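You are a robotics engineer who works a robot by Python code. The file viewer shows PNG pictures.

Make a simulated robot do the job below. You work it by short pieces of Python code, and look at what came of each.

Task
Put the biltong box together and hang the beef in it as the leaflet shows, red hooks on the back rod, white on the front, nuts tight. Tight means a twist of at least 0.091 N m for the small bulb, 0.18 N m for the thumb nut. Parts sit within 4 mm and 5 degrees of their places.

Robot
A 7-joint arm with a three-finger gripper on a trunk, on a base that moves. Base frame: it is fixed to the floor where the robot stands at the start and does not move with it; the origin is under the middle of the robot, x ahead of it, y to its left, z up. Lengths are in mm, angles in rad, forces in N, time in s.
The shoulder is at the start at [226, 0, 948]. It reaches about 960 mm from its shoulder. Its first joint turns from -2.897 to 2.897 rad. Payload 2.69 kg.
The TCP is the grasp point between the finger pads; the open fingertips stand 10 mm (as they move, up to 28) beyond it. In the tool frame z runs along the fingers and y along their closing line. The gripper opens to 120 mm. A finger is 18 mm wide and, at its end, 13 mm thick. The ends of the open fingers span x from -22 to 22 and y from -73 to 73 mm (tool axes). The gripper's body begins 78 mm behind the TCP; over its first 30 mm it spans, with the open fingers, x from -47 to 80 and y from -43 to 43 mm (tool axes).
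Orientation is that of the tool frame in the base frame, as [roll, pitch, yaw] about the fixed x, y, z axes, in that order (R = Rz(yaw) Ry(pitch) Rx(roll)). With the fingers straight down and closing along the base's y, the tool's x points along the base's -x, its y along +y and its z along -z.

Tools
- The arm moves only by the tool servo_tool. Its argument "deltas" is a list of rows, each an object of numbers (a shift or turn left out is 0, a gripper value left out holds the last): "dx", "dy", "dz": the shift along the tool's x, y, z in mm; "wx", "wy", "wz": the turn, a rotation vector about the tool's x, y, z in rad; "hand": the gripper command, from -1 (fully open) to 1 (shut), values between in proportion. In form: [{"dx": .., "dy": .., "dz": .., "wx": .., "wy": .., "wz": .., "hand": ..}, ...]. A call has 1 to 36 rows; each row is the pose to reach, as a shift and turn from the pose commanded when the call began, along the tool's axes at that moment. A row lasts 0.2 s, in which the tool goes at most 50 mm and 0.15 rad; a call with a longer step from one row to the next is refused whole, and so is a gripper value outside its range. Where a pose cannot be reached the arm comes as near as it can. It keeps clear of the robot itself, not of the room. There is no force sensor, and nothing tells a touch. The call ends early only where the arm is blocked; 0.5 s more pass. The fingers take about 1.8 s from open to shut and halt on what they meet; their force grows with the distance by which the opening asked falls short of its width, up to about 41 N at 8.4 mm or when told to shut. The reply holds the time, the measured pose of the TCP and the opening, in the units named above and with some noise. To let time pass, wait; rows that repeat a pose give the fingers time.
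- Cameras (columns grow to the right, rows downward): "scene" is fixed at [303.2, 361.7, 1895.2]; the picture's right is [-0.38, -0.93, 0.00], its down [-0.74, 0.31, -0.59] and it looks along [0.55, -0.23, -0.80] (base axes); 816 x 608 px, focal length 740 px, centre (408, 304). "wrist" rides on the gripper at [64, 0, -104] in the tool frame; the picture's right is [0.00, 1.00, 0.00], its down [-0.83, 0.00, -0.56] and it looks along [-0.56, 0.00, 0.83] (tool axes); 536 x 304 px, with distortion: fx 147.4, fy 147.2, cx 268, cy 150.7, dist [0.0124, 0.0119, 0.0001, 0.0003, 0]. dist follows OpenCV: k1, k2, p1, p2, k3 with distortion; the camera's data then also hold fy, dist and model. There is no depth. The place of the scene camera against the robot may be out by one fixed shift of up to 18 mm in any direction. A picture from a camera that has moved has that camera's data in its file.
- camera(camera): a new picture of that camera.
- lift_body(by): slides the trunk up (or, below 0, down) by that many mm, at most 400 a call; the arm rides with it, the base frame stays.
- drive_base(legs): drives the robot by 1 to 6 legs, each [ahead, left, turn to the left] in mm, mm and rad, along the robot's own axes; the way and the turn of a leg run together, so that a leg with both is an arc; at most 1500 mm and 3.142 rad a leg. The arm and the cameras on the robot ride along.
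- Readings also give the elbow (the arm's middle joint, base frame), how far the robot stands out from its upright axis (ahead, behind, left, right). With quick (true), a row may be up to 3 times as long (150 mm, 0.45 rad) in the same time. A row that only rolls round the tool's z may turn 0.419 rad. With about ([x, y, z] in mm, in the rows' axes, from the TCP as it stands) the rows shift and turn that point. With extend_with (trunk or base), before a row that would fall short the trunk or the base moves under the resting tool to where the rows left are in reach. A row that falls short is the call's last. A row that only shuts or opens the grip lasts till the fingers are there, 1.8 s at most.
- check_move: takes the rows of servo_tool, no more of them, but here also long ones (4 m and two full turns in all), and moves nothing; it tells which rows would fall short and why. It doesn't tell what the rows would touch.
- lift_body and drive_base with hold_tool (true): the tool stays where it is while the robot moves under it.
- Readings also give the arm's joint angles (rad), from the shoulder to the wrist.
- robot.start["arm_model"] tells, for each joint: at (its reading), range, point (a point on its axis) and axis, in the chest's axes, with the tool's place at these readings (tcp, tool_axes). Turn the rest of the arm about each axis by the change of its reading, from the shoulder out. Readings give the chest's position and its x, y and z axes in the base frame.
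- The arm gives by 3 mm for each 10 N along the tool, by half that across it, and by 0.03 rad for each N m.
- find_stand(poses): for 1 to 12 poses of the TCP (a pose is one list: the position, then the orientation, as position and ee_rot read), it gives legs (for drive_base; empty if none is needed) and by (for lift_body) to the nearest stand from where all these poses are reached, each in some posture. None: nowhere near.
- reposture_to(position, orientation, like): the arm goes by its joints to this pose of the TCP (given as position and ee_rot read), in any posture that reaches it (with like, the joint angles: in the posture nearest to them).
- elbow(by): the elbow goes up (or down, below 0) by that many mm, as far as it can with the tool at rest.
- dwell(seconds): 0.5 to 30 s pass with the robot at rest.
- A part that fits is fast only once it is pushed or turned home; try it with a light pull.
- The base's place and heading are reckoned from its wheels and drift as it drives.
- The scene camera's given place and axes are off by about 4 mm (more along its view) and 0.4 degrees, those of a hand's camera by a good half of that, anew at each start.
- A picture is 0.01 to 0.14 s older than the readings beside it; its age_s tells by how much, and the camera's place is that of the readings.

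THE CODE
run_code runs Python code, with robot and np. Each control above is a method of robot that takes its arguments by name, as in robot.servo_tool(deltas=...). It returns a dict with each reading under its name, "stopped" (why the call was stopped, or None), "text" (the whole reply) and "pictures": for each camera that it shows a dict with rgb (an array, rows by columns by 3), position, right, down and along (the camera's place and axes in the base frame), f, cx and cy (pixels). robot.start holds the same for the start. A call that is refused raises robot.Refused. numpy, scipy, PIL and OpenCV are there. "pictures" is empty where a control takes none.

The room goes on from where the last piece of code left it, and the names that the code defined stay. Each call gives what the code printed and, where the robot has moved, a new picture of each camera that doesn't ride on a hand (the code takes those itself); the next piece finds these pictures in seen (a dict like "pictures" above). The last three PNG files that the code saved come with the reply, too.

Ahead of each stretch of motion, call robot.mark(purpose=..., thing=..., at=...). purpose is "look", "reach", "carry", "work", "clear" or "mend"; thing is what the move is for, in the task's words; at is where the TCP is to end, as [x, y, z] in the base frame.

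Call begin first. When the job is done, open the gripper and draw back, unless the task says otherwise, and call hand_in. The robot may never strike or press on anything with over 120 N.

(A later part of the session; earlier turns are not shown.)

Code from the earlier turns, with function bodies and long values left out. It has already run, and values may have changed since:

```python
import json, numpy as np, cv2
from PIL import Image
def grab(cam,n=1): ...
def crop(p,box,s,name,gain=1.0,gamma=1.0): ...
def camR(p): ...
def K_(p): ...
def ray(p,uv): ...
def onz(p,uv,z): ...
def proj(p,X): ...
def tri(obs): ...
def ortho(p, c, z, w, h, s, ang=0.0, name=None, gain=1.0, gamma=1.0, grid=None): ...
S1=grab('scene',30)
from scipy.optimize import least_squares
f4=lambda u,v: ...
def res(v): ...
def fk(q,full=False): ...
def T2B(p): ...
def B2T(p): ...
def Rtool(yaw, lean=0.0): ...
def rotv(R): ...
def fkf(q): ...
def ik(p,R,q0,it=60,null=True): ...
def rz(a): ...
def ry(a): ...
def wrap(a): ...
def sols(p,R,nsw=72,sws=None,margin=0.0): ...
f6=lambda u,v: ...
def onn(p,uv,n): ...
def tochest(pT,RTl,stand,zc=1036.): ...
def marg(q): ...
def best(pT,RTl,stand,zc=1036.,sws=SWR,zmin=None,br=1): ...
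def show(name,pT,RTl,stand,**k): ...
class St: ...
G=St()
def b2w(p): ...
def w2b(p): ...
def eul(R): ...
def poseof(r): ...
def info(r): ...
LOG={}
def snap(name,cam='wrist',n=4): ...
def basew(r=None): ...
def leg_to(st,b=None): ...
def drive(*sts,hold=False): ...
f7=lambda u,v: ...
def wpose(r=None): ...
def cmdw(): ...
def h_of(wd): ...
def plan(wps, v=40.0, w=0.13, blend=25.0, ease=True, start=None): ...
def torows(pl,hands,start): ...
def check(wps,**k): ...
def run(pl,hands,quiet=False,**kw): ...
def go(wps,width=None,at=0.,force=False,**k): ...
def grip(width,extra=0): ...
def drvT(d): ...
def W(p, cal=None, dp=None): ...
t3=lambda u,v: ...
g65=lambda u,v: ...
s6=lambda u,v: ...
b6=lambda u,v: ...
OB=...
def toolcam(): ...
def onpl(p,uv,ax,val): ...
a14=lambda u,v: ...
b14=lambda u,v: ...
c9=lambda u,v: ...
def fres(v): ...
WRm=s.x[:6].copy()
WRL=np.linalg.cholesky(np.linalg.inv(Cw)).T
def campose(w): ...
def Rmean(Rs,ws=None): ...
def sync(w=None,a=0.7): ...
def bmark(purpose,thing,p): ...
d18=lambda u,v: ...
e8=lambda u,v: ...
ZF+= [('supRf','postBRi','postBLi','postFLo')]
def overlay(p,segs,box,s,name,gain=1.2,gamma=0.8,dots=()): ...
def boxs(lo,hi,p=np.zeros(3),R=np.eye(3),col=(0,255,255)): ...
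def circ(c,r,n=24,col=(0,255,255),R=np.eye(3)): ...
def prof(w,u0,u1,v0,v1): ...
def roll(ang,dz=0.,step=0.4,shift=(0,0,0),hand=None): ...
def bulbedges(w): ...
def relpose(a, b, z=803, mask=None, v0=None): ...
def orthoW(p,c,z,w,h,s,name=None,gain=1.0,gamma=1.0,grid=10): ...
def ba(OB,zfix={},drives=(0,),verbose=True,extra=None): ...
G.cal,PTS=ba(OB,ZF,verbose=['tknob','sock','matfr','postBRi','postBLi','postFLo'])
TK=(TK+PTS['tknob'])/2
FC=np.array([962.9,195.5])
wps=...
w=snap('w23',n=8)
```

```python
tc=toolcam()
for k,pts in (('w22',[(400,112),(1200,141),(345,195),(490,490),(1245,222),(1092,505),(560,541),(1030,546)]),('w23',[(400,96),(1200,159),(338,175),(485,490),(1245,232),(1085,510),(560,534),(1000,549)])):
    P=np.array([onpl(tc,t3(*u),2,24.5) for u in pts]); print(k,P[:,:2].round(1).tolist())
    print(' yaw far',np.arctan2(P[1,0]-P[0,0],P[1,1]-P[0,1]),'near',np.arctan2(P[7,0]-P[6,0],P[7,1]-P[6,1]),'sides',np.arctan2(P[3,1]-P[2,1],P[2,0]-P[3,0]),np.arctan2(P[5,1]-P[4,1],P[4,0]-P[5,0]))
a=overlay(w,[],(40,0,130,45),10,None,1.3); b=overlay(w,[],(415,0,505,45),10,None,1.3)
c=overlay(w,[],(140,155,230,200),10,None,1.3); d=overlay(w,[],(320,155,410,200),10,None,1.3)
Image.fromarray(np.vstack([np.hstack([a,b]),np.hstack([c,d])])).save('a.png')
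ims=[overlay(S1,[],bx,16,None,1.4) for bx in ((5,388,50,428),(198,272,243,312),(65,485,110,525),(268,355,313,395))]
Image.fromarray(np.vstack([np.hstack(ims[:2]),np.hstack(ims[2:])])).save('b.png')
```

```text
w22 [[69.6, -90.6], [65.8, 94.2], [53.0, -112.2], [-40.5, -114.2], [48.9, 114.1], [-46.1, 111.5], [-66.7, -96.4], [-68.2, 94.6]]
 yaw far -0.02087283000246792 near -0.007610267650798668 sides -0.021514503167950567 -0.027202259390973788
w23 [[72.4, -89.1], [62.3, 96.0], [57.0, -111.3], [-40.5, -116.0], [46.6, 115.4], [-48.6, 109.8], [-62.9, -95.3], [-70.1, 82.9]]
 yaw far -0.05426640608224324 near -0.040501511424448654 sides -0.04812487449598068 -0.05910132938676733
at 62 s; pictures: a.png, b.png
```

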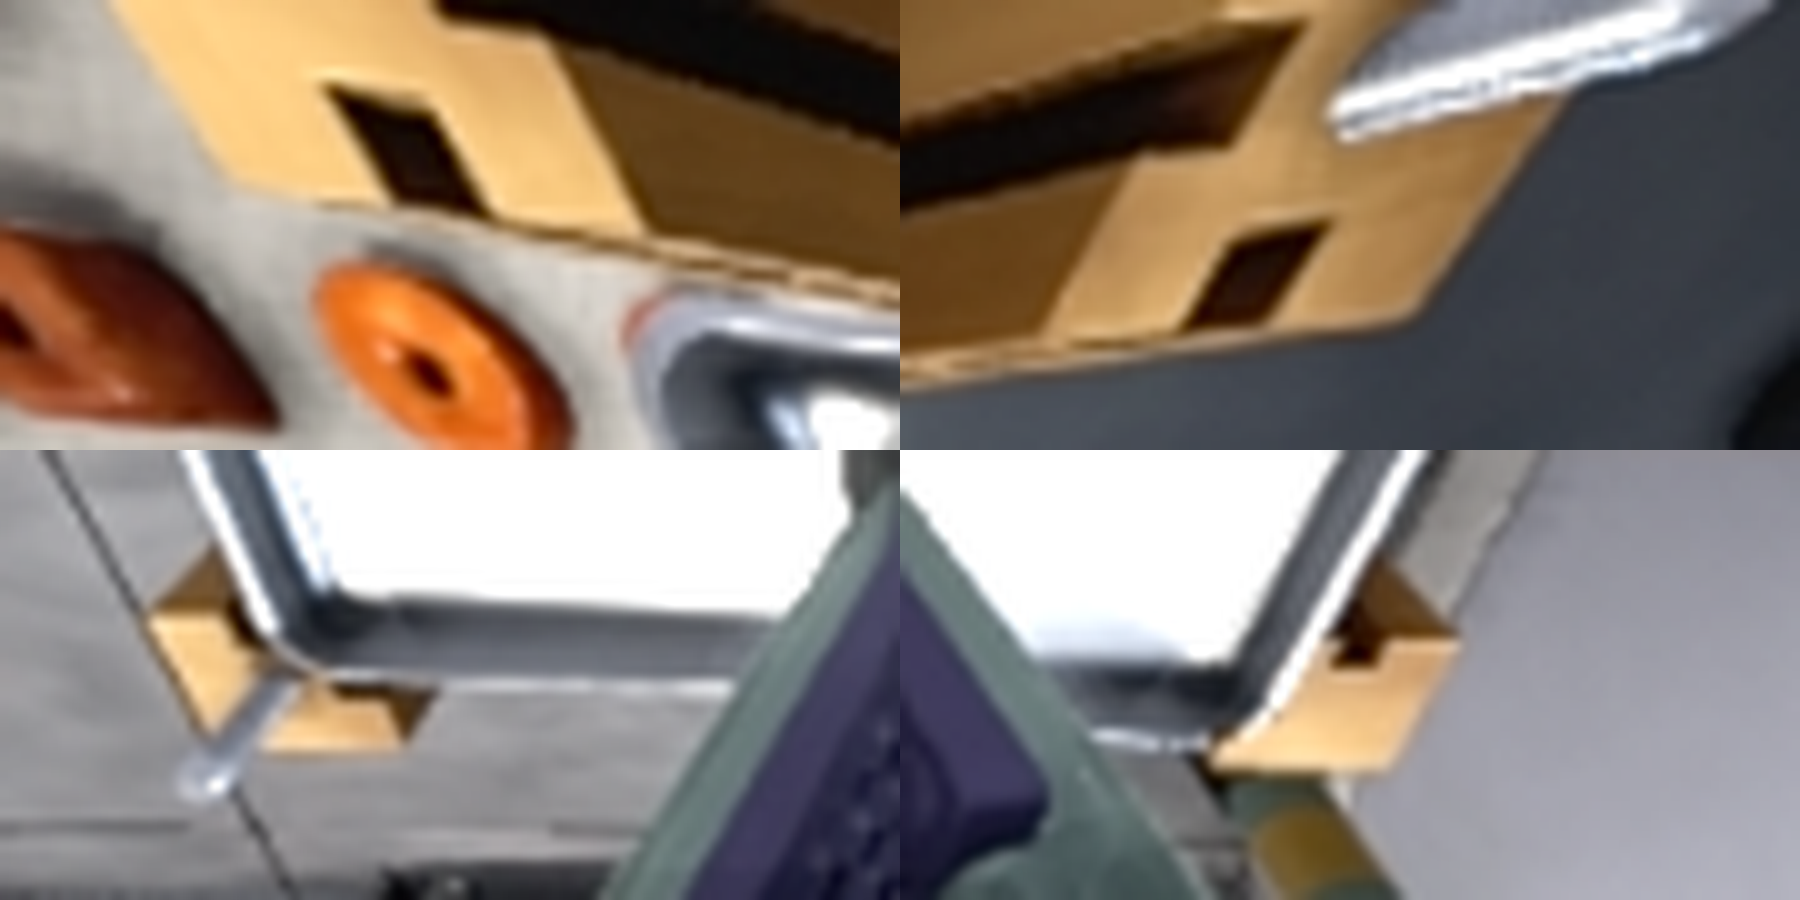

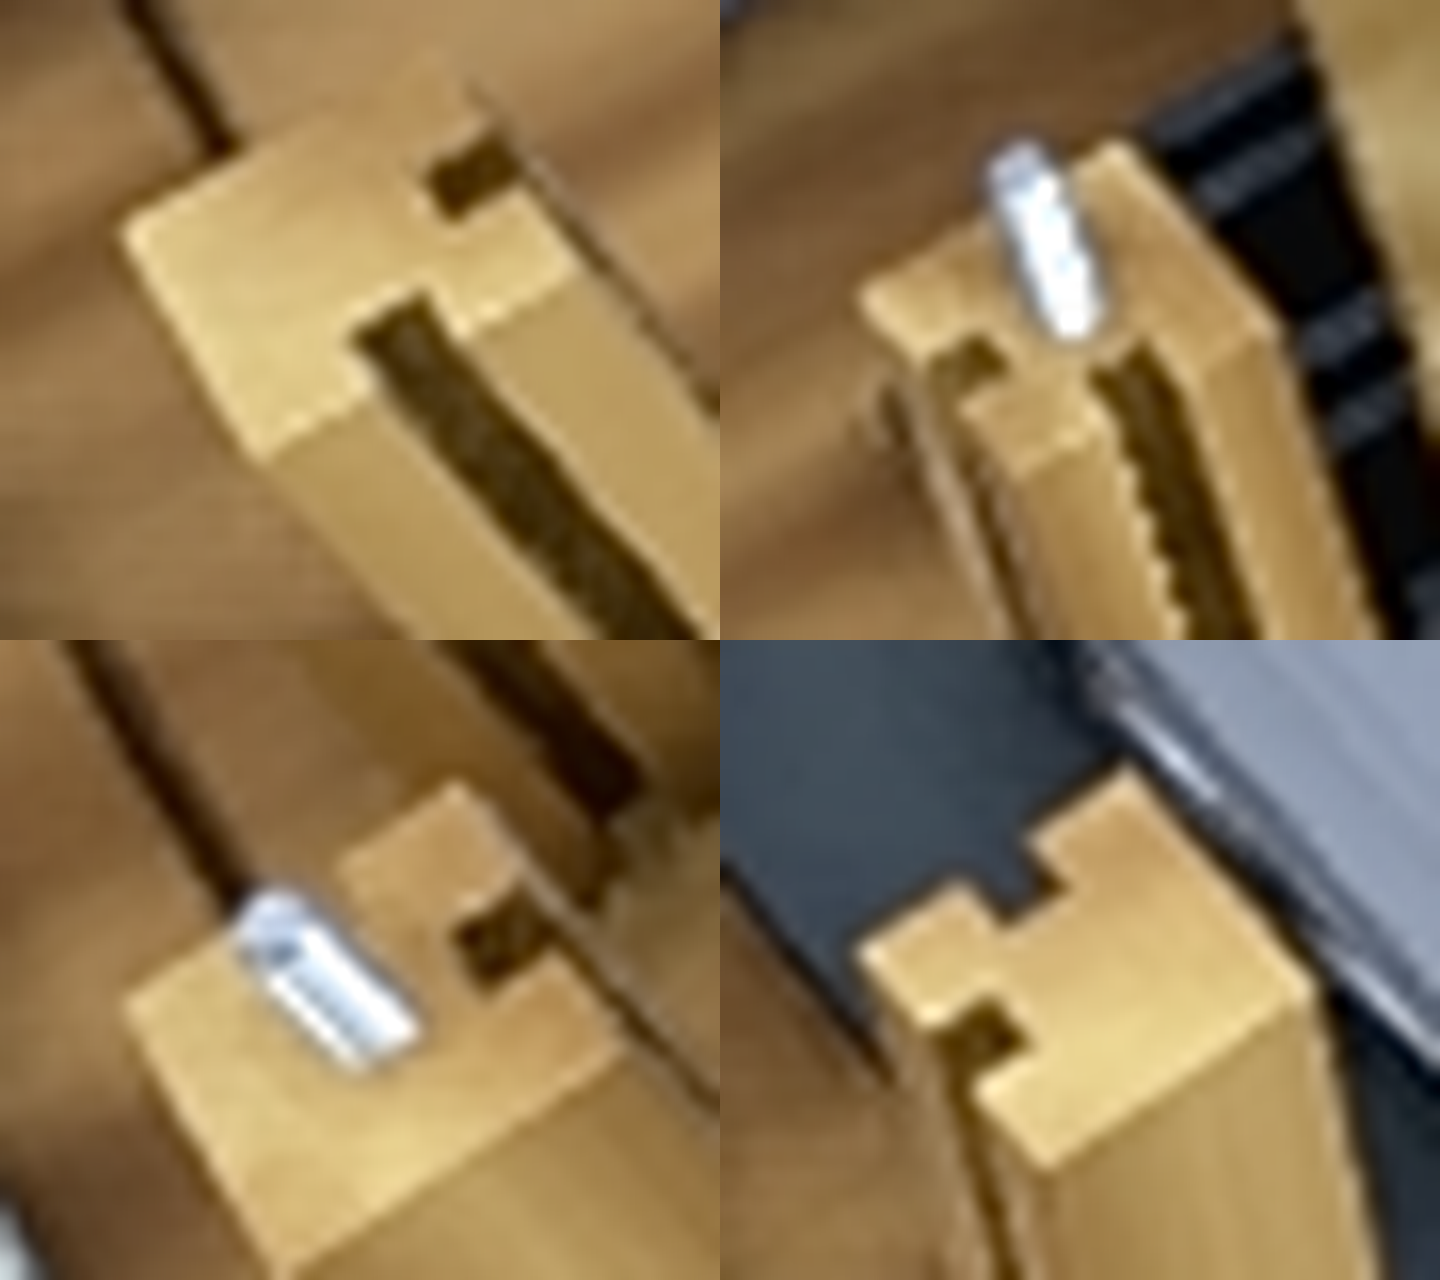

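```python
# frame parameters: n,t,yaw(mrad),D,W,post,ztop,zbase,slot w (side),slot depth,slot w (long)
FP=np.array([962.9,195.5,-12,200,300,24,1083,802.6,6.2,6.5,6.2])
def fpt(P,sx,sy,kind,lev=1):
    n,t,a,D,Wd,s,zt,zb,sw,sd,sw2=P
    if kind[0]=='c': x=D/2-s*int(kind[1]); y=Wd/2-s*int(kind[2])
    elif kind[0]=='s': x=D/2-s+(sd if kind[1]=='b' else 0); y=Wd/2-s/2+(sw/2 if kind[2]=='o' else -sw/2)
    elif kind[0]=='l': y=Wd/2-s+(sd if kind[1]=='b' else 0); x=D/2-s/2+(sw2/2 if kind[2]=='o' else -sw2/2)
    return np.array([n,t,0])+rz(a*1e-3)@np.array([sx*x,sy*y,zt if lev else zb])
FOB=[]
def addf(im,sx,sy,org,sc,off,d,lev=1):
    for k,(u,v) in d.items(): FOB.append((im,sx,sy,k,lev,(org[0]+(u-off[0])/sc,org[1]+(v-off[1])/sc)))
addf('w23',1,1,(40,0),10,(0,0),dict(c10=(228,185),c11=(645,235),sbo=(322,85),sbi=(425,98),smo=(395,205),smi=(497,218),lmi=(548,42),lbi=(440,20)))
addf('w23',1,-1,(415,0),10,(900,0),dict(c11=(1042,338),c10=(1412,315),smi=(1178,330),smo=(1272,322),sbi=(1238,232),sbo=(1340,217),lmi=(1140,160),lbi=(1230,145),lbo=(1312,20)))
addf('w23',-1,1,(140,155),10,(0,450),dict(c10=(150,615),c01=(408,748)))
addf('w23',-1,-1,(320,155),10,(900,450),dict(c10=(1460,640),c00=(1392,773),c01=(1208,768),sbi=(1330,668),sbo=(1378,668),smo=(1394,640)))
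addf('s0',1,1,(5,388),16,(0,0),dict(c00=(120,228),c10=(258,465),c11=(580,268),sbo=(348,340),sbi=(425,290),smo=(385,395),smi=(462,342),lbo=(420,178),lbi=(455,222),lmo=(492,128),lmi=(525,180)))
addf('s0',1,-1,(198,272),16,(720,0),dict(c01=(855,292),c00=(1120,138),c10=(1280,328),c11=(1022,478),sbi=(1085,375),sbo=(1145,338),lbo=(982,332),lbi=(1012,368),lmi=(958,405)))
addf('s0',-1,1,(65,485),16,(0,640),dict(c10=(122,1005),c11=(460,782),c01=(628,1050),c00=(275,1285),smi=(335,862),lbi=(448,938),lbo=(485,998),lmi=(522,885),lmo=(558,945)))
addf('s0',-1,-1,(268,355),16,(720,640),dict(c11=(853,952),c10=(1130,765),c00=(1315,995),c01=(1050,1168),smi=(965,880),smo=(1025,838),sbi=(1008,925),sbo=(1070,885),lmi=(928,1035),lmo=(972,1092),lbi=(995,995),lbo=(1035,1045)))
for nm,sx,sy,k in (('postBRi',1,-1,'c11'),('postBLi',1,1,'c11'),('postFLo',-1,1,'c01')):
    for im,uv in OB.pop(nm).items(): FOB.append((im,sx,sy,k,0,uv))
ZF=ZF[:-1]
FOB+= [('s0',-1,-1,'c00',0,f4(1300,836)),('s0',-1,-1,'c01',0,f4(1248,873)),('s0',1,-1,'c10',0,f4(1058,540)),('w22',-1,-1,'c00',0,t3(414,682)),('w21',-1,-1,'c00',0,t3(494,588)),('w21',1,-1,'c10',0,t3(325,306)),('w22',1,-1,'c10',0,t3(95,357))]
OB['lidh']['w23']=t3(1323,288); OB['lidbr']['w23']=t3(1349,271); OB['nut2']['w23']=t3(1290,426); OB['lidfr']['w23']=t3(1223,452)
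def ba2(drives=(0,),verbose=()):
    global FP,PTS
    names=list(OB); X0=np.array([PTS[n] if n in PTS else tri([(W(LOG[k]),uv) for k,uv in OB[n].items()])[0] for n in names])
    allk=sorted(set(k for n in names for k in OB[n])|set(f[0] for f in FOB)); ims=[k for k in allk if LOG[k]['cam']=='wrist']
    nd=12+3*len(drives); nf=nd+len(FP); ni=nf+6*len(ims); sc6=np.array([1,1,1,1e-3,1e-3,1e-3])
    byk={k:([i for i,n in enumerate(names) if k in OB[n]],[j for j,f in enumerate(FOB) if f[0]==k],np.array([OB[n][k] for n in names if k in OB[n]]+[f[5] for f in FOB if f[0]==k],float)) for k in allk}
    def unpack(v):
        cal=dict(sc=v[:6]*sc6,wr=v[6:12]*sc6,drv=dict(G.cal['drv']))
        for i,d in enumerate(drives): cal['drv'][d]=v[12+3*i:15+3*i]*[1,1,1e-3]
        return cal,v[nd:nf],{k:v[nf+6*i:nf+6*i+6]*sc6 for i,k in enumerate(ims)},v[ni:].reshape(-1,3)
    def res(v,det=False):
        cal,P,dp,X=unpack(v); XF=np.array([fpt(P,*f[1:5]) for f in FOB])
        e={k:proj(W(LOG[k],cal,dp.get(k)),np.vstack([X[ii],XF[jj]]))-uv for k,(ii,jj,uv) in byk.items()}
        if det: return e
        r=[x.ravel()/0.35 for x in e.values()]
        r+=[v[:3]/10,v[3:6]/6,1.5*WRL@(v[6:12]-WRm),v[12:nd]/20,(v[nf:ni].reshape(-1,6)/[.7,.7,.6,2,2,2]).ravel()]
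        for grp in ZF:
            z=np.array([X[names.index(n)][2] for n in grp]); r.append((z-z.mean())/0.5)
        r.append((X[names.index('sock')][:2]-P[:2])/0.3); r.append([(X[names.index('supRf')][2]-P[7])/0.3])
        return np.concatenate(r)
    v0=np.r_[G.cal['sc']/sc6,G.cal['wr']/sc6,np.concatenate([G.cal['drv'][d]*[1,1,1e3] for d in drives]),FP,np.zeros(6*len(ims)),X0.ravel()]
    s=least_squares(res,v0,loss='soft_l1',max_nfev=25); G.cal,FP,G.dp,X=unpack(s.x); PTS=dict(zip(names,X))
    C=np.sqrt(np.diag(np.linalg.pinv(s.jac.T@s.jac)))
    print(s.x[:nd].round(1)); print(C[:nd].round(1)); print('frame',FP.round(2),C[nd:nf].round(2))
    for k,e in res(s.x,True).items():
        ii,jj,_=byk[k]; lab=[names[i] for i in ii]+[FOB[j][1:5] for j in jj]
        print(k,'rms %.2f'%np.sqrt((e**2).mean()),(G.dp[k]/sc6).round(1) if k in G.dp else '',[(l,x.round(1).tolist()) for l,x in zip(lab,e) if np.abs(x).max()>0.9])
    for n in verbose: print(n,PTS[n].round(1))
ba2(verbose=['sock','supRb','supRf','matfr','lidh','racktl','racktr'])
```

```text
[14.1 -2.6 -2.6 -2.3  5.6 10.5  1.5  1.2 -1.3 -0.3  1.7 -1.   5.  -3.5  5.5]
[2.3 1.5 1.8 1.3 1.3 1.4 0.4 0.5 0.6 1.6 1.6 0.8 1.8 1.6 3. ]
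frame [ 963.02  194.57  -12.6   199.47  299.94   25.74 1084.86  805.22    6.35    5.78    6.09] [0.57 0.77 1.52 0.56 0.7  0.14 0.89 0.92 0.16 0.09 0.17]
s0 rms 0.35  [('racktl', [-0.1, 1.7]), ('cap1', [0.2, 1.0]), ((1, -1, 'c11', 0), [-0.9, 0.2]), ((1, 1, 'c11', 0), [1.1, 0.1]), ((1, -1, 'c10', 0), [0.5, -1.8])]
w0 rms 0.34 [ 0.1 -0.1  0.  -0.8 -0.1 -0.3] []
w1 rms 0.33 [-0.1  0.1 -0.3 -0.6  1.9  0.3] []
w2 rms 0.23 [0.  0.4 0.2 2.2 0.7 0.3] []
w21 rms 0.40 [ 0.3 -0.9 -0.1  1.6  0.8  0.3] []
w22 rms 1.03 [ 0.2 -0.4 -0.1 -0.6  2.  -0.8] [((-1, -1, 'c00', 0), [-0.1, 2.0])]
w23 rms 0.40 [-0.2  0.8  0.2 -2.9  0.   3.5] [('lidfr', [-0.7, 1.2]), ('nut2', [0.4, 1.0])]
w3 rms 0.29 [-0.4  0.5  0.1  1.3 -0.8 -0.4] [('cap1', [0.0, 1.2])]
w6 rms 0.32 [-0.  -0.4 -0.   0.3  1.5  0.1] []
sock [962.9 194.5 821.1]
supRb [1005.1  111.6  879.4]
supRf [912.  110.8 805.2]
matfr [ 725.1 -394.8  788.4]
lidh [ 920.7 -285.   803.4]
racktl [1184.3  -17.2  820.7]
racktr [1181.8 -377.9  820.4]
at 62 s; pictures: none, as the robot has not moved
```

```python
def vline(p,uvb,uvt,zb):
    q=W(p); b=onz(q,uvb,zb); d=ray(q,uvt); o=q['position']; t=((b-o)[:2]@d[:2])/(d[:2]@d[:2]); return b,o+t*d
print(vline(S1,e8(1267,640),e8(1217,502),FP[7]),vline(S1,e8(1312,608),e8(1260,470),FP[7]),vline(S1,e8(438,1226),e8(345,1106),FP[7]),vline(S1,e8(490,1190),e8(398,1068),FP[7]))
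FC=FP[:2].copy(); FY=FP[2]*1e-3
Rt=Rtool(FY+0.05); off=Rt@np.array([0.3,-0.5,0])
r=go([((FC[0]-off[0],FC[1]-off[1],1095),Rt),((FC[0]-off[0],FC[1]-off[1],922),Rt)],v=30,blend=10)
w=snap('w24',n=6); sync(w); crop(w,(0,0,536,304),3,'a.png')
```

```text
(array([911.78 , 109.897, 805.219]), array([911.791, 109.936, 868.045])) (array([911.671,  99.382, 805.219]), array([911.914, 100.174, 868.281])) (array([914.224, 291.274, 805.219]), array([914.238, 291.083, 868.394])) (array([913.955, 280.594, 805.219]), array([913.955, 280.577, 869.082]))
t=64.6 stop=None TCP(w)=[963.9 193.9 920.8] zax=[-0.001  0.003 -1.   ] yaw=0.036 grip=17.2 q=[ 0.274  1.862 -1.464  1.855 -1.26   1.585  1.557] elbow(w)=[ 935. -166. 1143.] chestz=1032 base=[384.4, 9.1, 0.286]
   meas-cmd [ 1.2 -0.1 -1.2] [ 0.003  0.001 -0.002]
   read-cmd [ 1.2 -0.1 -1.2]  cam-cmd [ 0.4 -0.4 -1.6] [ 0.004  0.    -0.005]
at 65 s; pictures: scene, a.png
```

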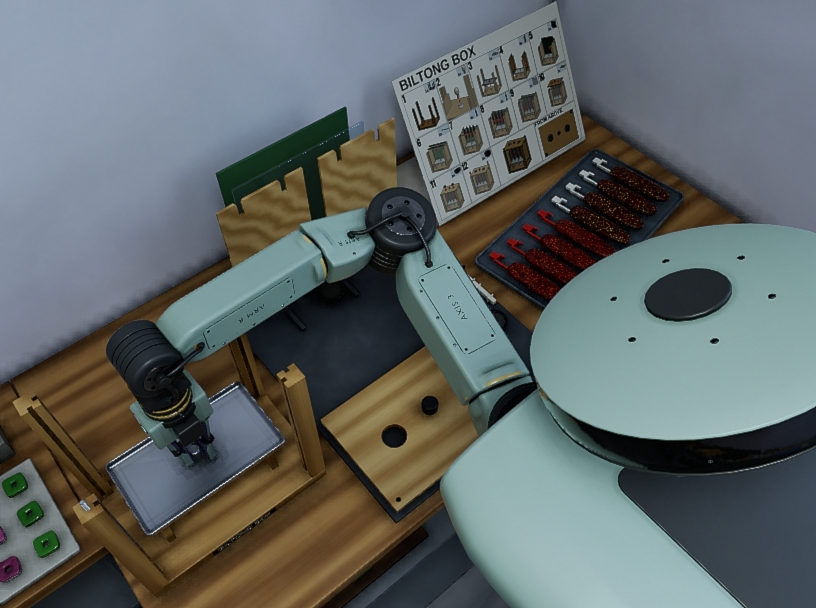

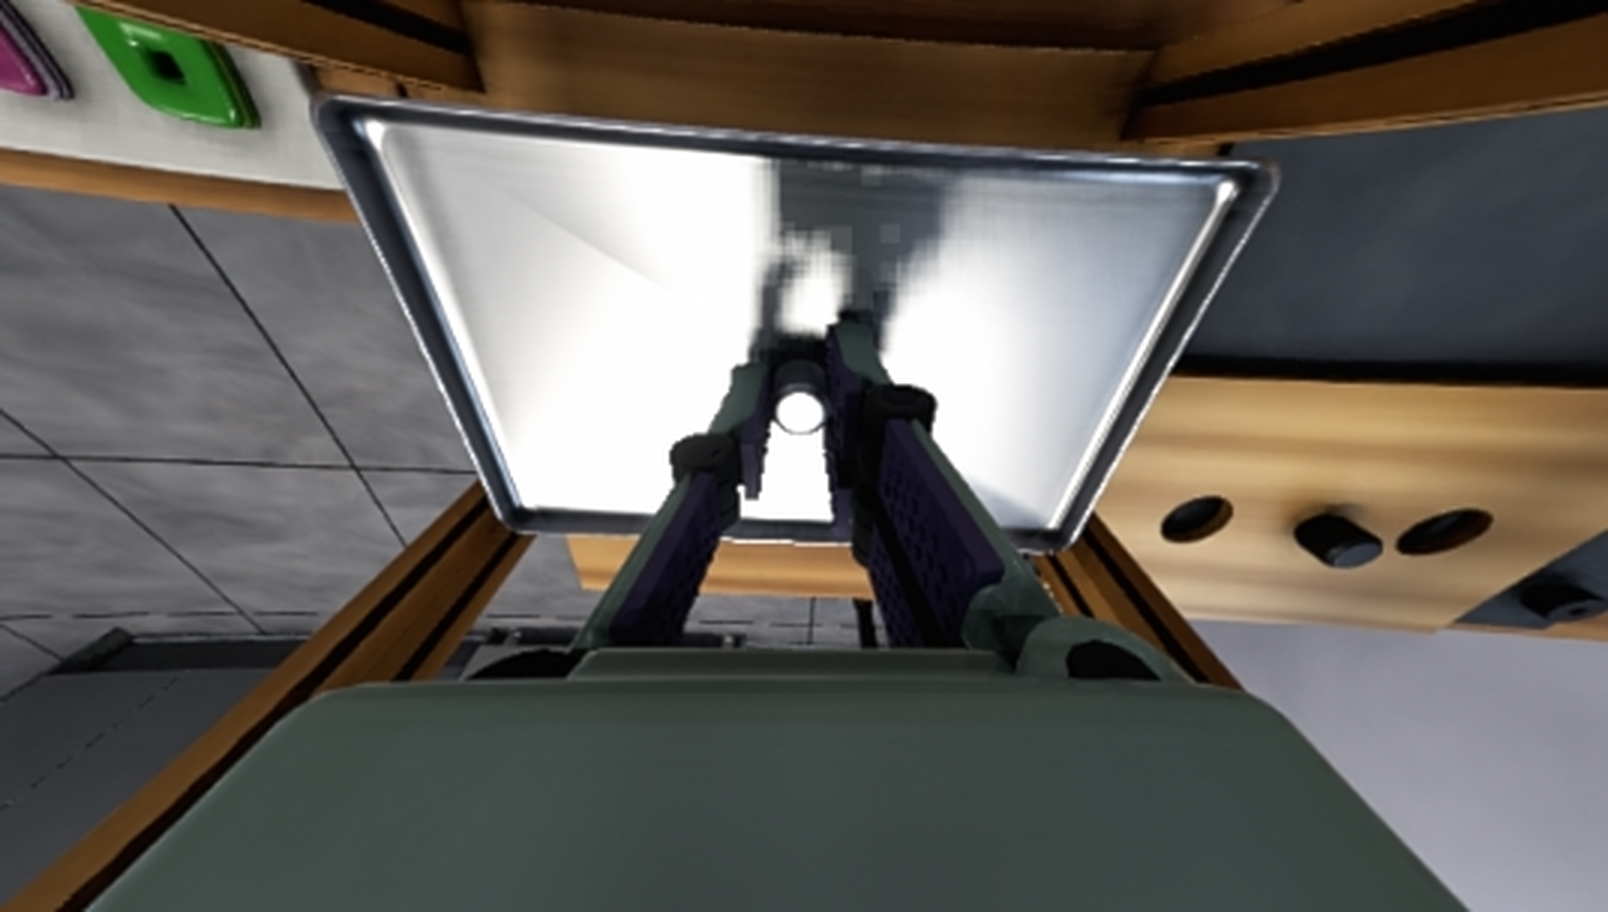

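```python
r=go([((FC[0]-off[0],FC[1]-off[1],901),Rt)],v=8)
w=snap('w25',n=4); sync(w,0)
bmark('clear','drip tray',(FC[0],FC[1],1120))
r=grip(34)
w=snap('w26',n=6); sync(w,0.5); 
def fsegs(P=None,col=(0,255,255),vert=True):
    P=FP if P is None else P; S=[]
    for sx in (1,-1):
        for sy in (1,-1):
            ks=['c00','c10','smo','sbo','sbi','smi','c11','lmi','lbi','lbo','lmo','c01','c00']
            Q=[fpt(P,sx,sy,k) for k in ks]; S+=[(a,b,col) for a,b in zip(Q,Q[1:])]
            if vert: S+=[(fpt(P,sx,sy,k,0),fpt(P,sx,sy,k),col) for k in ('c00','c10','c11','c01')]
    return S
def F2W(x): return np.array([FP[0],FP[1],0])+rz(FP[2]*1e-3)@np.array(x,float)
RF=rz(FY)
tr=boxs((-67,-113.5,878),(67,113.5,878.01),F2W((0,0,0)),RF,(255,0,0))
overlay(w,fsegs()+tr,(0,0,536,304),3,'a.png',1.0,0.9)
print(W(S1)['position'], [onpl(W(S1),(688,292),1,basew()[1]),onpl(W(S1),(688,292),0,basew()[0])])
```

```text
t=65.7 stop=None TCP(w)=[963.3 194.1 903.9] zax=[ 0.004 -0.002 -1.   ] yaw=0.043 grip=17.2 q=[ 0.274  1.847 -1.492  1.874 -1.29   1.56   1.56 ] elbow(w)=[ 938. -168. 1133.] chestz=1032 base=[384.5, 9.2, 0.286]
   meas-cmd [0.5 0.1 2.9] [-0.002 -0.004  0.005]
   read-cmd [0.5 0.1 2.9]  cam-cmd [ 0.  -0.7  3.3] [ 0.001 -0.006  0.003]
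t=66.5 stop=None TCP(w)=[961.6 192.7 903.8] zax=[ 0.004 -0.002 -1.   ] yaw=0.043 grip=34.5 q=[ 0.274  1.847 -1.494  1.876 -1.29   1.56   1.56 ] elbow(w)=[ 938. -168. 1133.] chestz=1032 base=[384.4, 9.1, 0.286]
   read-cmd [-1.2 -1.4  2.8]  cam-cmd [-0.8 -0.9  2.7] [ 0.001 -0.005  0.004]
[ 410.284  253.955 1892.576] [array([ 526.778, -104.331, 1471.304]), array([ 370.083,  377.599, 2037.955])]
at 67 s; pictures: scene, a.png
```

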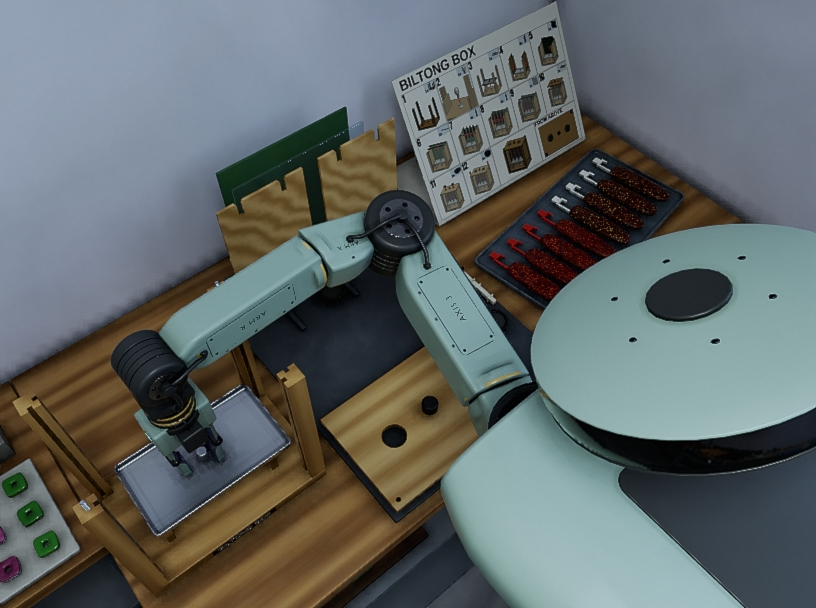

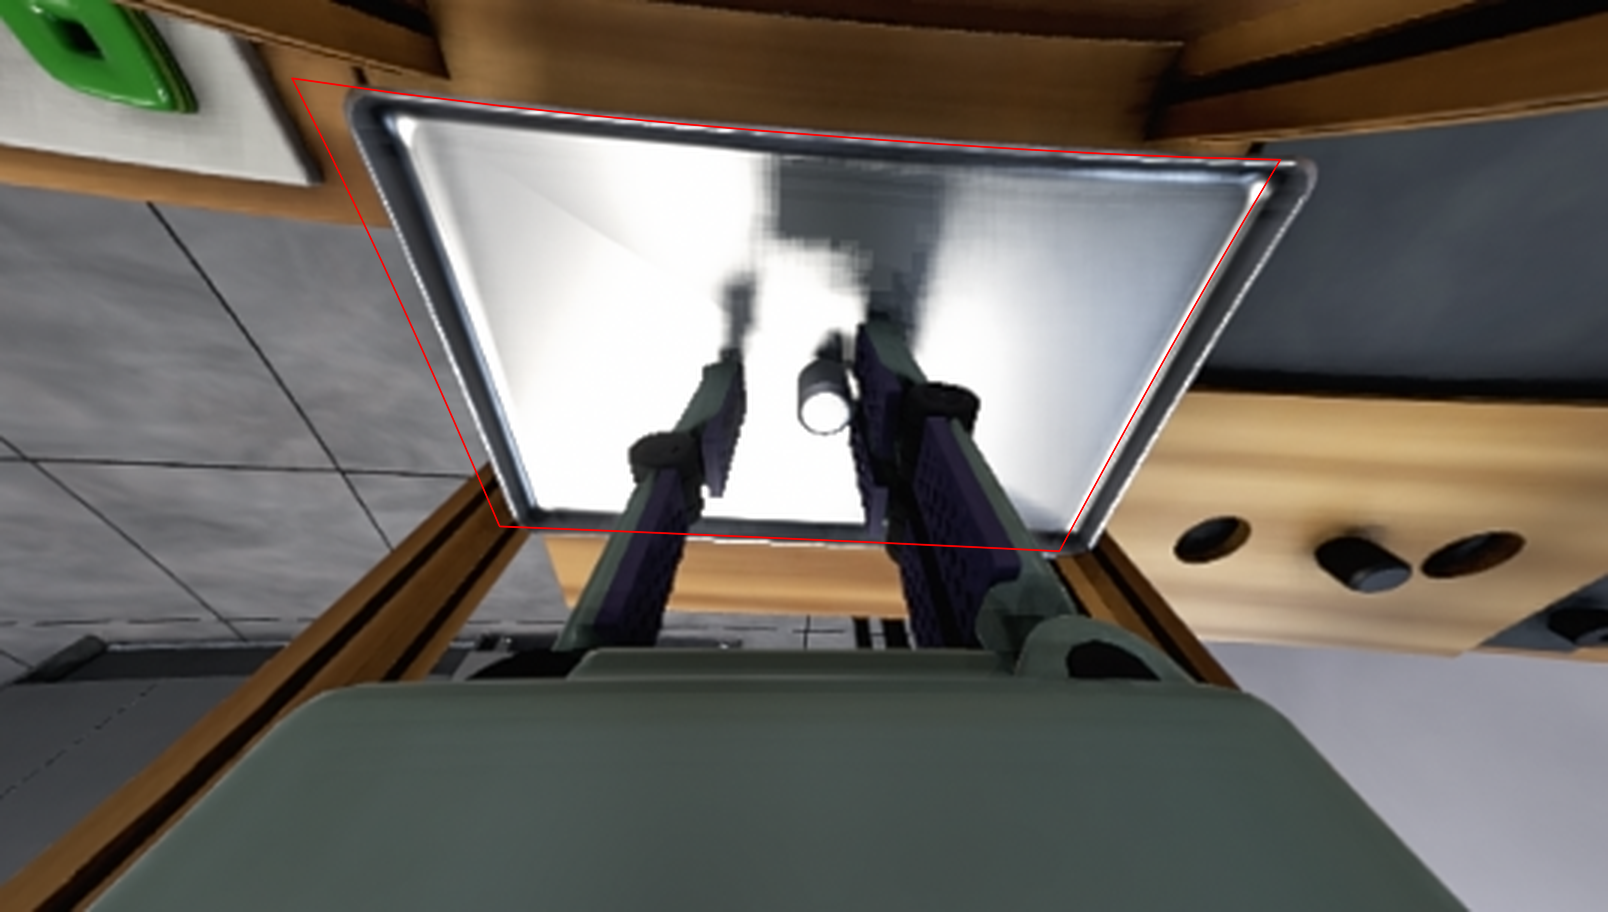

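```python
bmark('mend','drip tray',(FC[0],FC[1],907))
p,R=cmdw(); G.cmd=(w2b(p-[0,0,1.4]),G.cmd[1])
r=go([((FC[0]-off[0],FC[1]-off[1],907),Rt)],v=6)
r=grip(12)
w=snap('w27',n=6); sync(w,0.5)
tr=boxs((-67,-113.5,880),(67,113.5,880.01),F2W((0,0,0)),RF,(255,0,0))
overlay(w,fsegs()+tr,(0,0,536,304),3,'a.png',1.0,0.9)
```

```text
t=67.4 stop=None TCP(w)=[962.8 194.8 907.1] zax=[ 0.008 -0.    -1.   ] yaw=0.043 grip=33.7 q=[ 0.272  1.852 -1.487  1.873 -1.285  1.564  1.559] elbow(w)=[ 939. -166. 1137.] chestz=1032 base=[384.4, 9.2, 0.286]
   meas-cmd [0.1 0.7 0.1] [-0.    -0.008  0.005]
t=68.6 stop=None TCP(w)=[962.9 194.7 907. ] zax=[ 0.001 -0.003 -1.   ] yaw=0.040 grip=17.1 q=[ 0.271  1.852 -1.489  1.868 -1.281  1.567  1.562] elbow(w)=[ 942. -167. 1136.] chestz=1032 base=[384.4, 9.2, 0.286]
   read-cmd [0.2 0.6 0. ]  cam-cmd [ 0.  -0.3  0. ] [-0.002 -0.003 -0.001]
at 69 s; pictures: scene, a.png
```

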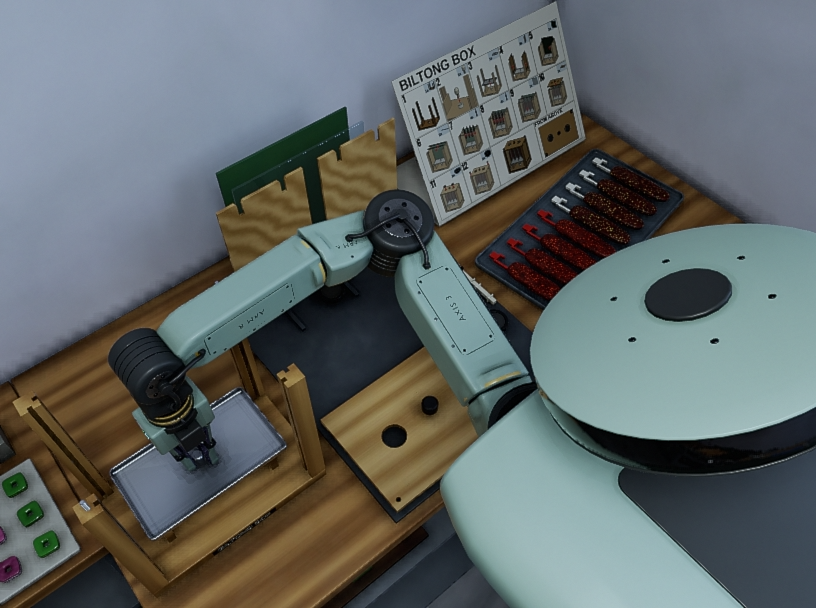

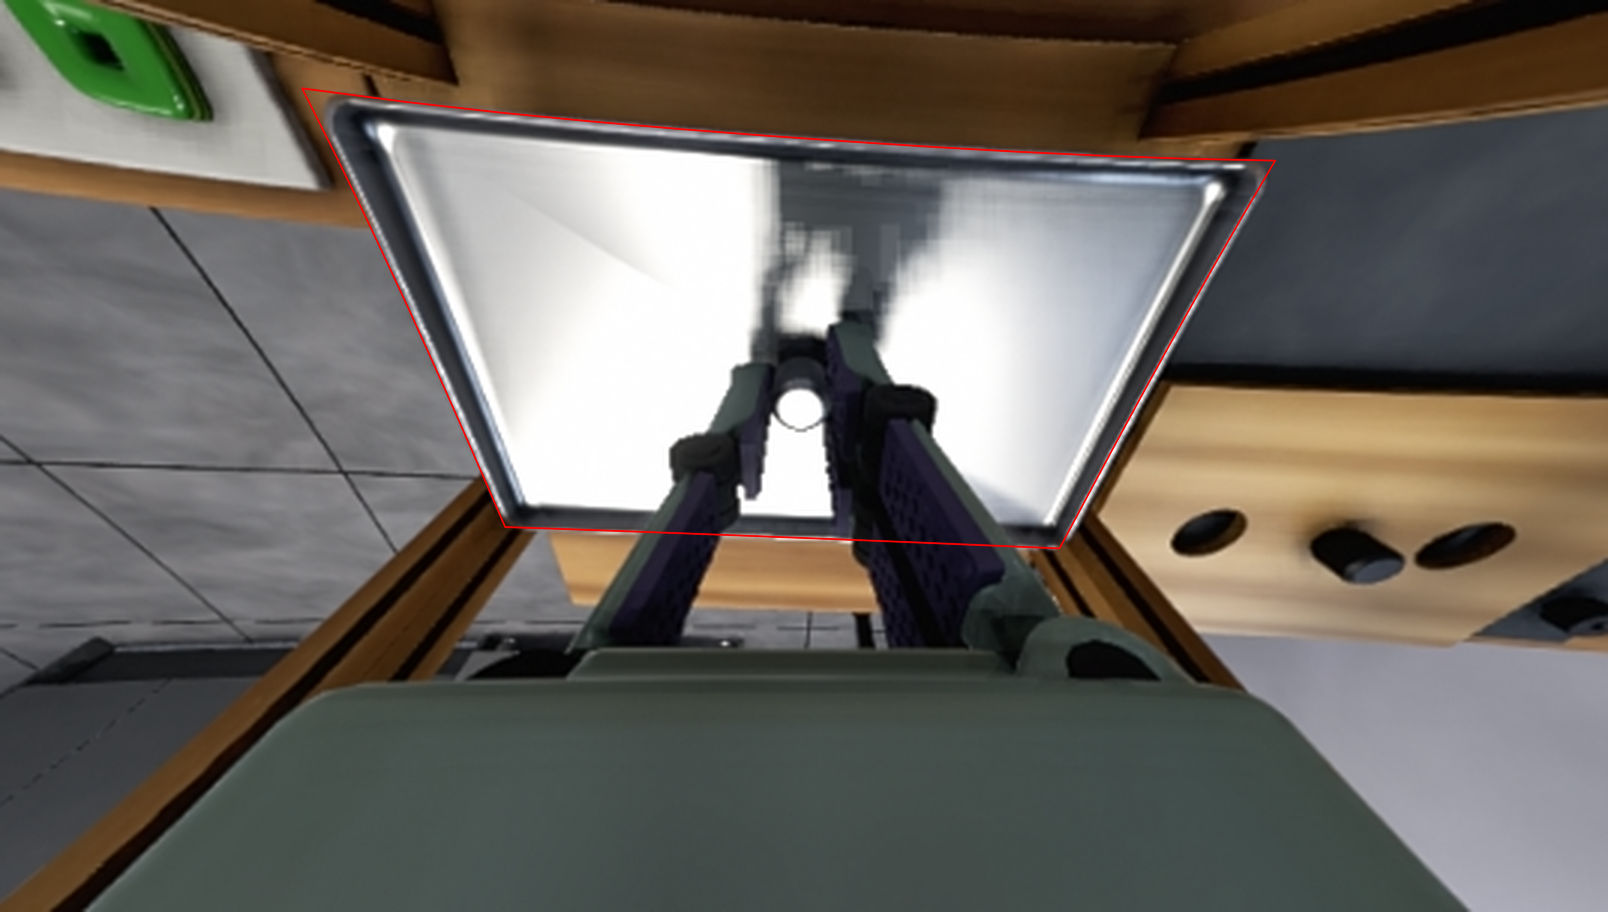

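```python
r=grip(30)
SC=W(S1)['position']
print('stud',vline(S1,(65+388/16,485+(1048-640)/16),(65+275/16,485+(925-640)/16),FP[6]),vline(S1,(198+(1072-720)/16,272+315/16),(198+(1018-720)/16,272+172/16),FP[6]))
def segd(a,b,c,d):
    s=np.linspace(0,1,40)[:,None]; P=a+s*(b-a); v=d-c; t=np.clip(((P-c)@v)/max(v@v,1e-9),0,1); return np.linalg.norm(P-(c+t[:,None]*v),axis=1).min()
def vis(X,stand,el,pT,RTl,zc=1034):
    n,t,h=stand; f=np.array([np.cos(h),np.sin(h),0]); b=np.array([n,t,0.]); sh=b+226.5*f+[0,0,zc]; wr=np.array(pT)-235*RTl[:,2]
    X=np.array(X,float); o=[]
    for z in (zc+350,zc+437):
        P=X+(SC-X)*(z-X[2])/(SC[2]-X[2]); o.append(np.linalg.norm((P-b-157*f)[:2])-122)
    o+=[segd(X,SC,sh,el)-50,segd(X,SC,el,wr)-48,segd(X,SC,wr,np.array(pT)-78*RTl[:,2])-50]
    return min(o)
SWR=np.radians(np.arange(0,181,4.))
al=np.radians(44)
for nm,tt,sy in (('right',FC[1]-137,-1),('left',FC[1]+137,1)):
    out=[]
    for n in (220,300,380):
        for t in range(int(tt)-450,int(tt)+451,50):
            for h in (-0.5,0,0.5):
                st=(n,t,h); os_=[best((FC[0],tt,z),Rtool(0,al),st,sws=SWR) for z in (1372,1220,1075)]
                if any(o is None for o in os_): continue
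                m=min(o[0] for o in os_); v=[vis(fpt(FP,sx,sy,'smi'),st,os_[0][3],(FC[0],tt,1372),Rtool(0,al)) for sx in (-1,1)]
                pk=[best((1190,tc_,1060),Rtool(-np.pi/2,al),st,sws=SWR) for tc_ in (-98,-287)]
                out.append((m,st,np.round(v),[None if o is None else round(o[0],2) for o in pk],os_[0][3].round()))
    print(nm)
    for o in sorted(out,key=lambda o:-o[0]):
        if o[0]>0.05 and min(o[2])>-15: print('  %.2f'%o[0],*o[1:])
```

```text
t=69.4 stop=None TCP(w)=[962.9 194.7 907.1] zax=[ 0.003 -0.002 -1.   ] yaw=0.040 grip=30.3 q=[ 0.271  1.852 -1.489  1.868 -1.281  1.567  1.562] elbow(w)=[ 942. -167. 1136.] chestz=1032 base=[384.4, 9.2, 0.286]
stud (array([ 875.753,  332.563, 1084.859]), array([ 875.781,  332.394, 1107.543])) (array([1047.378,   56.716, 1084.859]), array([1047.498,   57.105, 1104.987]))
right
  0.14 (380, 357, 0) [30. 43.] [np.float64(0.29), None] [ 630.   48. 1222.]
  0.13 (380, 457, -0.5) [32. 45.] [np.float64(0.31), None] [ 629.   43. 1223.]
  0.13 (380, 257, 0.5) [24. 40.] [np.float64(0.33), None] [ 627.   60. 1224.]
  0.13 (380, 307, 0.5) [-4. 23.] [None, None] [ 634.  112. 1224.]
  0.12 (300, 457, -0.5) [20. 38.] [None, None] [ 627.   67. 1224.]
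  0.12 (300, 207, 0.5) [37. 47.] [None, None] [ 625.   34. 1225.]
  0.12 (300, 407, -0.5) [45. 51.] [None, None] [ 630.   19. 1224.]
  0.12 (380, 407, 0) [ 3. 28.] [np.float64(0.34), None] [ 628.  100. 1226.]
  0.12 (380, 207, 0.5) [48. 53.] [np.float64(0.26), None] [ 637.   11. 1222.]
  0.12 (380, 307, 0) [54. 56.] [np.float64(0.23), None] [ 641.   -1. 1222.]
  0.12 (380, 507, -0.5) [ 5. 29.] [np.float64(0.27), None] [ 635.   93. 1221.]
  0.12 (300, 257, 0.5) [12. 33.] [None, None] [ 624.   85. 1226.]
  0.12 (300, 307, 0) [45. 52.] [None, None] [ 633.   16. 1223.]
  0.12 (220, 307, 0) [27. 42.] [None, None] [ 621.   54. 1227.]
  0.12 (300, 357, 0) [22. 39.] [None, None] [ 621.   65. 1227.]
  0.12 (380, 407, -0.5) [56. 58.] [np.float64(0.25), None] [ 630.   -4. 1228.]
  0.12 (220, 257, 0) [50. 54.] [None, None] [ 628.    9. 1227.]
  0.12 (380, 157, 0.5) [40. 65.] [np.float64(0.22), None] [ 643.  -34. 1228.]
  0.12 (220, 157, 0.5) [37. 47.] [None, None] [ 622.   35. 1227.]
  0.12 (220, 407, -0.5) [21. 38.] [None, None] [ 620.   67. 1228.]
  0.12 (300, 257, 0) [67. 63.] [np.float64(0.29), None] [ 641.  -28. 1228.]
  0.12 (220, 357, 0) [-1. 25.] [None, None] [ 625.  108. 1229.]
  0.11 (300, 357, -0.5) [65. 62.] [None, None] [ 638.  -25. 1228.]
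  0.11 (380, 257, 0) [38. 67.] [np.float64(0.18), np.float64(0.24)] [ 647.  -46. 1230.]
  0.11 (300, 507, -0.5) [-8. 21.] [None, None] [ 628.  121. 1229.]
  0.11 (300, 407, 0) [-7. 21.] [None, None] [ 634.  118. 1225.]
  0.11 (300, 157, 0.5) [59. 59.] [None, None] [ 631.  -11. 1229.]
  0.11 (220, 207, 0.5) [11. 32.] [None, None] [ 622.   86. 1227.]
  0.11 (380, 357, -0.5) [69. 68.] [np.float64(0.2), None] [ 652.  -49. 1229.]
  0.11 (220, 357, -0.5) [46. 52.] [None, None] [ 619.   18. 1230.]
  0.11 (220, 107, 0.5) [57. 58.] [None, None] [ 631.   -6. 1228.]
  0.11 (220, 207, 0) [68. 64.] [None, None] [ 638.  -31. 1230.]
  0.10 (220, 457, -0.5) [-10.  20.] [None, None] [ 626.  125. 1231.]
  0.10 (220, 307, -0.5) [64. 62.] [None, None] [ 629.  -21. 1232.]
  0.10 (300, 207, 0) [85. 72.] [np.float64(0.23), None] [ 654.  -67. 1234.]
  0.09 (300, 307, -0.5) [83. 71.] [None, None] [ 651.  -63. 1234.]
  0.09 (300, 107, 0.5) [78. 69.] [None, None] [ 642.  -51. 1234.]
  0.09 (380, 107, 0.5) [22. 74.] [np.float64(0.18), None] [ 657.  -75. 1237.]
  0.09 (220, 57, 0.5) [73. 66.] [None, None] [ 642.  -42. 1231.]
  0.09 (380, 307, -0.5) [40. 76.] [np.float64(0.16), np.float64(0.38)] [ 669.  -88. 1237.]
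  0.09 (220, 157, 0) [84. 72.] [None, None] [ 651.  -65. 1235.]
  0.09 (380, 207, 0) [11. 76.] [np.float64(0.14), np.float64(0.33)] [ 663.  -87. 1239.]
  0.08 (220, 257, -0.5) [80. 70.] [None, None] [ 640.  -55. 1237.]
  0.07 (220, 7, 0.5) [87. 73.] [None, None] [ 655.  -72. 1236.]
  0.07 (300, 257, -0.5) [98. 78.] [np.float64(0.26), None] [ 669.  -96. 1241.]
  0.07 (300, 57, 0.5) [93. 76.] [None, None] [ 658.  -86. 1241.]
  0.07 (300, 157, 0) [80. 78.] [np.float64(0.19), None] [ 674. -102. 1242.]
  0.07 (220, 107, 0) [97. 77.] [None, None] [ 666.  -94. 1241.]
  0.06 (380, 57, 0.5) [21. 79.] [np.float64(0.14), np.float64(0.32)] [ 680. -112. 1245.]
  0.06 (220, -43, 0.5) [98. 78.] [None, None] [ 667.  -97. 1242.]
  0.06 (220, 207, -0.5) [92. 75.] [None, None] [ 653.  -84. 1243.]
  0.06 (380, 157, 0) [ 0. 78.] [np.float64(0.11), np.float64(0.27)] [ 690. -124. 1248.]
  0.05 (380, 257, -0.5) [22. 79.] [np.float64(0.13), np.float64(0.29)] [ 695. -123. 1246.]
left
  0.13 (380, 581, 0.5) [9. 5.] [None, None] [ 634.  386. 1224.]
  0.12 (300, 731, -0.5) [-13.  -7.] [None, None] [ 627.  341. 1224.]
  0.12 (380, 681, 0) [3. 1.] [None, None] [ 628.  374. 1226.]
  0.12 (380, 781, -0.5) [-1. -0.] [None, None] [ 635.  367. 1221.]
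  0.12 (300, 531, 0.5) [-4. -3.] [None, None] [ 624.  359. 1226.]
  0.12 (300, 631, 0) [-13.  -8.] [None, None] [ 621.  339. 1227.]
  0.12 (220, 681, -0.5) [-12.  -8.] [None, None] [ 620.  341. 1228.]
  0.12 (220, 631, 0) [8. 3.] [None, None] [ 625.  382. 1229.]
  0.11 (300, 781, -0.5) [14.  7.] [None, None] [ 628.  395. 1229.]
  0.11 (300, 681, 0) [12.  6.] [None, None] [ 634.  392. 1225.]
  0.11 (220, 481, 0.5) [-3. -2.] [None, None] [ 622.  360. 1227.]
  0.11 (300, 581, 0.5) [24. 12.] [None, None] [ 635.  417. 1231.]
  0.11 (380, 731, 0) [29. 15.] [None, None] [ 643.  428. 1230.]
  0.10 (220, 731, -0.5) [16.  8.] [None, None] [ 626.  399. 1231.]
  0.10 (380, 631, 0.5) [37. 19.] [None, None] [ 648.  444. 1233.]
  0.09 (220, 531, 0.5) [26. 13.] [None, None] [ 626.  421. 1237.]
  0.09 (300, 731, 0) [43. 22.] [None, None] [ 649.  456. 1237.]
  0.08 (220, 681, 0) [41. 21.] [None, None] [ 640.  454. 1241.]
  0.07 (380, 781, 0) [60. 30.] [None, None] [ 671.  492. 1243.]
at 69 s; pictures: scene
```

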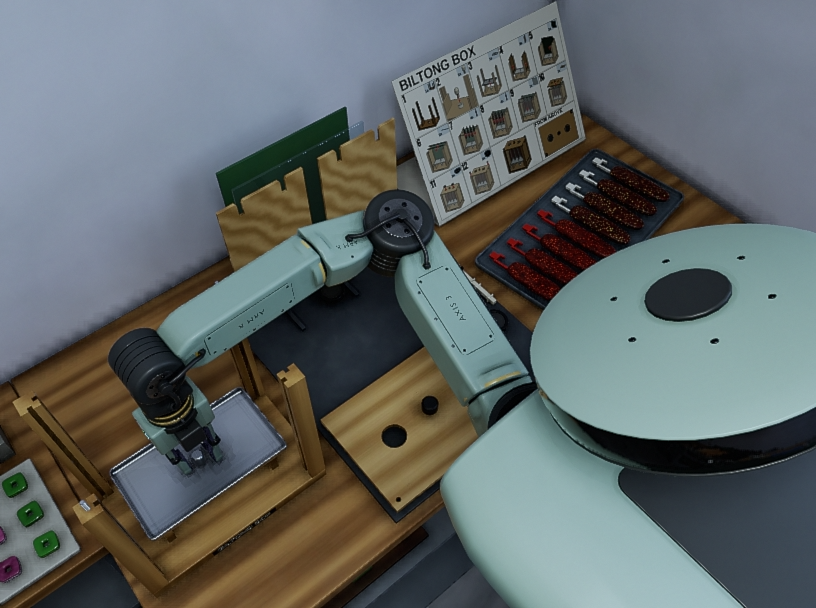

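```python
bmark('clear','drip tray',(985,150,1150))
wps=[((FC[0],FC[1],960),None,0.7),((FC[0],FC[1],1070),Rtool(-0.35)),((985,150,1150),Rtool(-0.8,0.3))]
print(check(wps,blend=50))
stB=(380,257,0)
for tt in (-104,0,100,200,257): show('t%d'%tt,(985,150,1150),Rtool(-0.8,0.3),(375,tt,0),sws=SWR)
```

```text
(11, 'would fall short: row 10, 11 (row 10: joint 2, 6 at its end (1 is at the shoulder); short by 10.0 mm and 0.052 rad; another posture of the arm reaches the last pose; with extend_with the robot looks for a place from which the rows are in reach)')
t-104 -
t0 -
t100 m=0.00 sw=76 q=[ 0.919  2.16  -0.993  1.86  -1.103  1.973  1.935] el=[ 800. -112. 1252.]
t200 m=0.05 sw=80 q=[ 1.203  2.11  -0.939  1.899 -1.132  1.945  1.696] el=[ 735.  -68. 1239.]
t257 m=0.06 sw=84 q=[ 1.323  2.065 -0.927  1.886 -1.175  1.945  1.552] el=[ 704.  -34. 1225.]
at 69 s; pictures: scene
```

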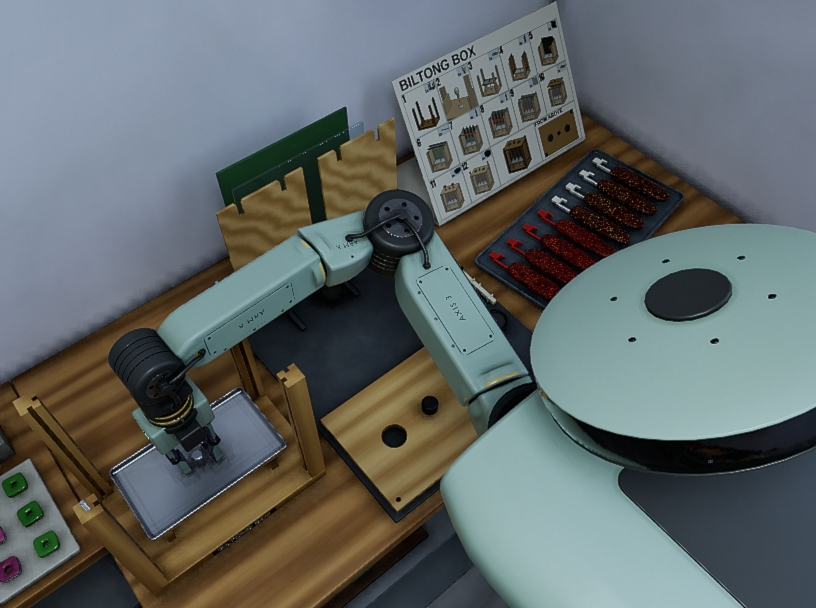

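```python
def pathm(wps,stand,start=None,zc=1034.,every=2,**k):
    pl=plan(wps,start=start,**k); o=[]
    for p,R,u in pl[::-1][::every][::-1]:
        b=best(p,R,stand,zc=zc,sws=SWR); o.append('-' if b is None else '%.2f(%.1f)'%(b[0],b[2][6]))
    print(len(pl),' '.join(o))
HP=((1000,170,1150),Rtool(0,0.35))
for tt in (-104,0,100,200,257): show('t%d'%tt,*HP,(375,tt,0),sws=SWR)
Rp=Rtool(-np.pi/2,al)
pathm([((1110,40,1160),Rtool(-0.6,0.55)),((1190,-70,1135),Rp),((1190,-98,1060),Rp)],stB,start=(np.array(HP[0],float),HP[1]),blend=40)
pathm([((1190,-98,1115),Rp),((1120,-110,1160),Rtool(-1.1,al)),((1010,-100,1290),Rtool(-0.2,al)),((970,-60,1385),Rtool(0,al)),((963,57,1385),Rtool(0,al))],stB,start=(np.array((1190,-98,1060.)),Rp),blend=40)
```

```text
t-104 m=0.07 sw=84 q=[ 0.283  2.072 -1.089  1.664 -1.359  1.932  1.484] el=[ 906. -160. 1223.]
t0 m=0.10 sw=84 q=[ 0.625  2.064 -0.973  1.841 -1.259  1.883  1.376] el=[ 868. -156. 1224.]
t100 m=0.15 sw=88 q=[ 0.926  2.013 -0.879  1.933 -1.21   1.86   1.198] el=[ 813. -136. 1210.]
t200 m=0.18 sw=92 q=[ 1.206  1.968 -0.844  1.948 -1.18   1.823  0.952] el=[ 741.  -92. 1197.]
t257 m=0.19 sw=92 q=[ 1.363  1.969 -0.864  1.923 -1.158  1.774  0.781] el=[ 694.  -53. 1197.]
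17 0.19(0.8) 0.19(0.9) 0.19(1.0) 0.20(1.1) 0.16(1.3) 0.12(1.4) 0.09(1.5) 0.14(1.6) 0.18(1.7)
19 0.17(1.6) 0.15(1.5) 0.20(1.3) 0.24(1.1) 0.27(0.8) 0.28(0.5) 0.23(0.2) 0.12(0.1) 0.10(0.3) 0.08(0.4)
at 69 s; pictures: none, as the robot has not moved
```

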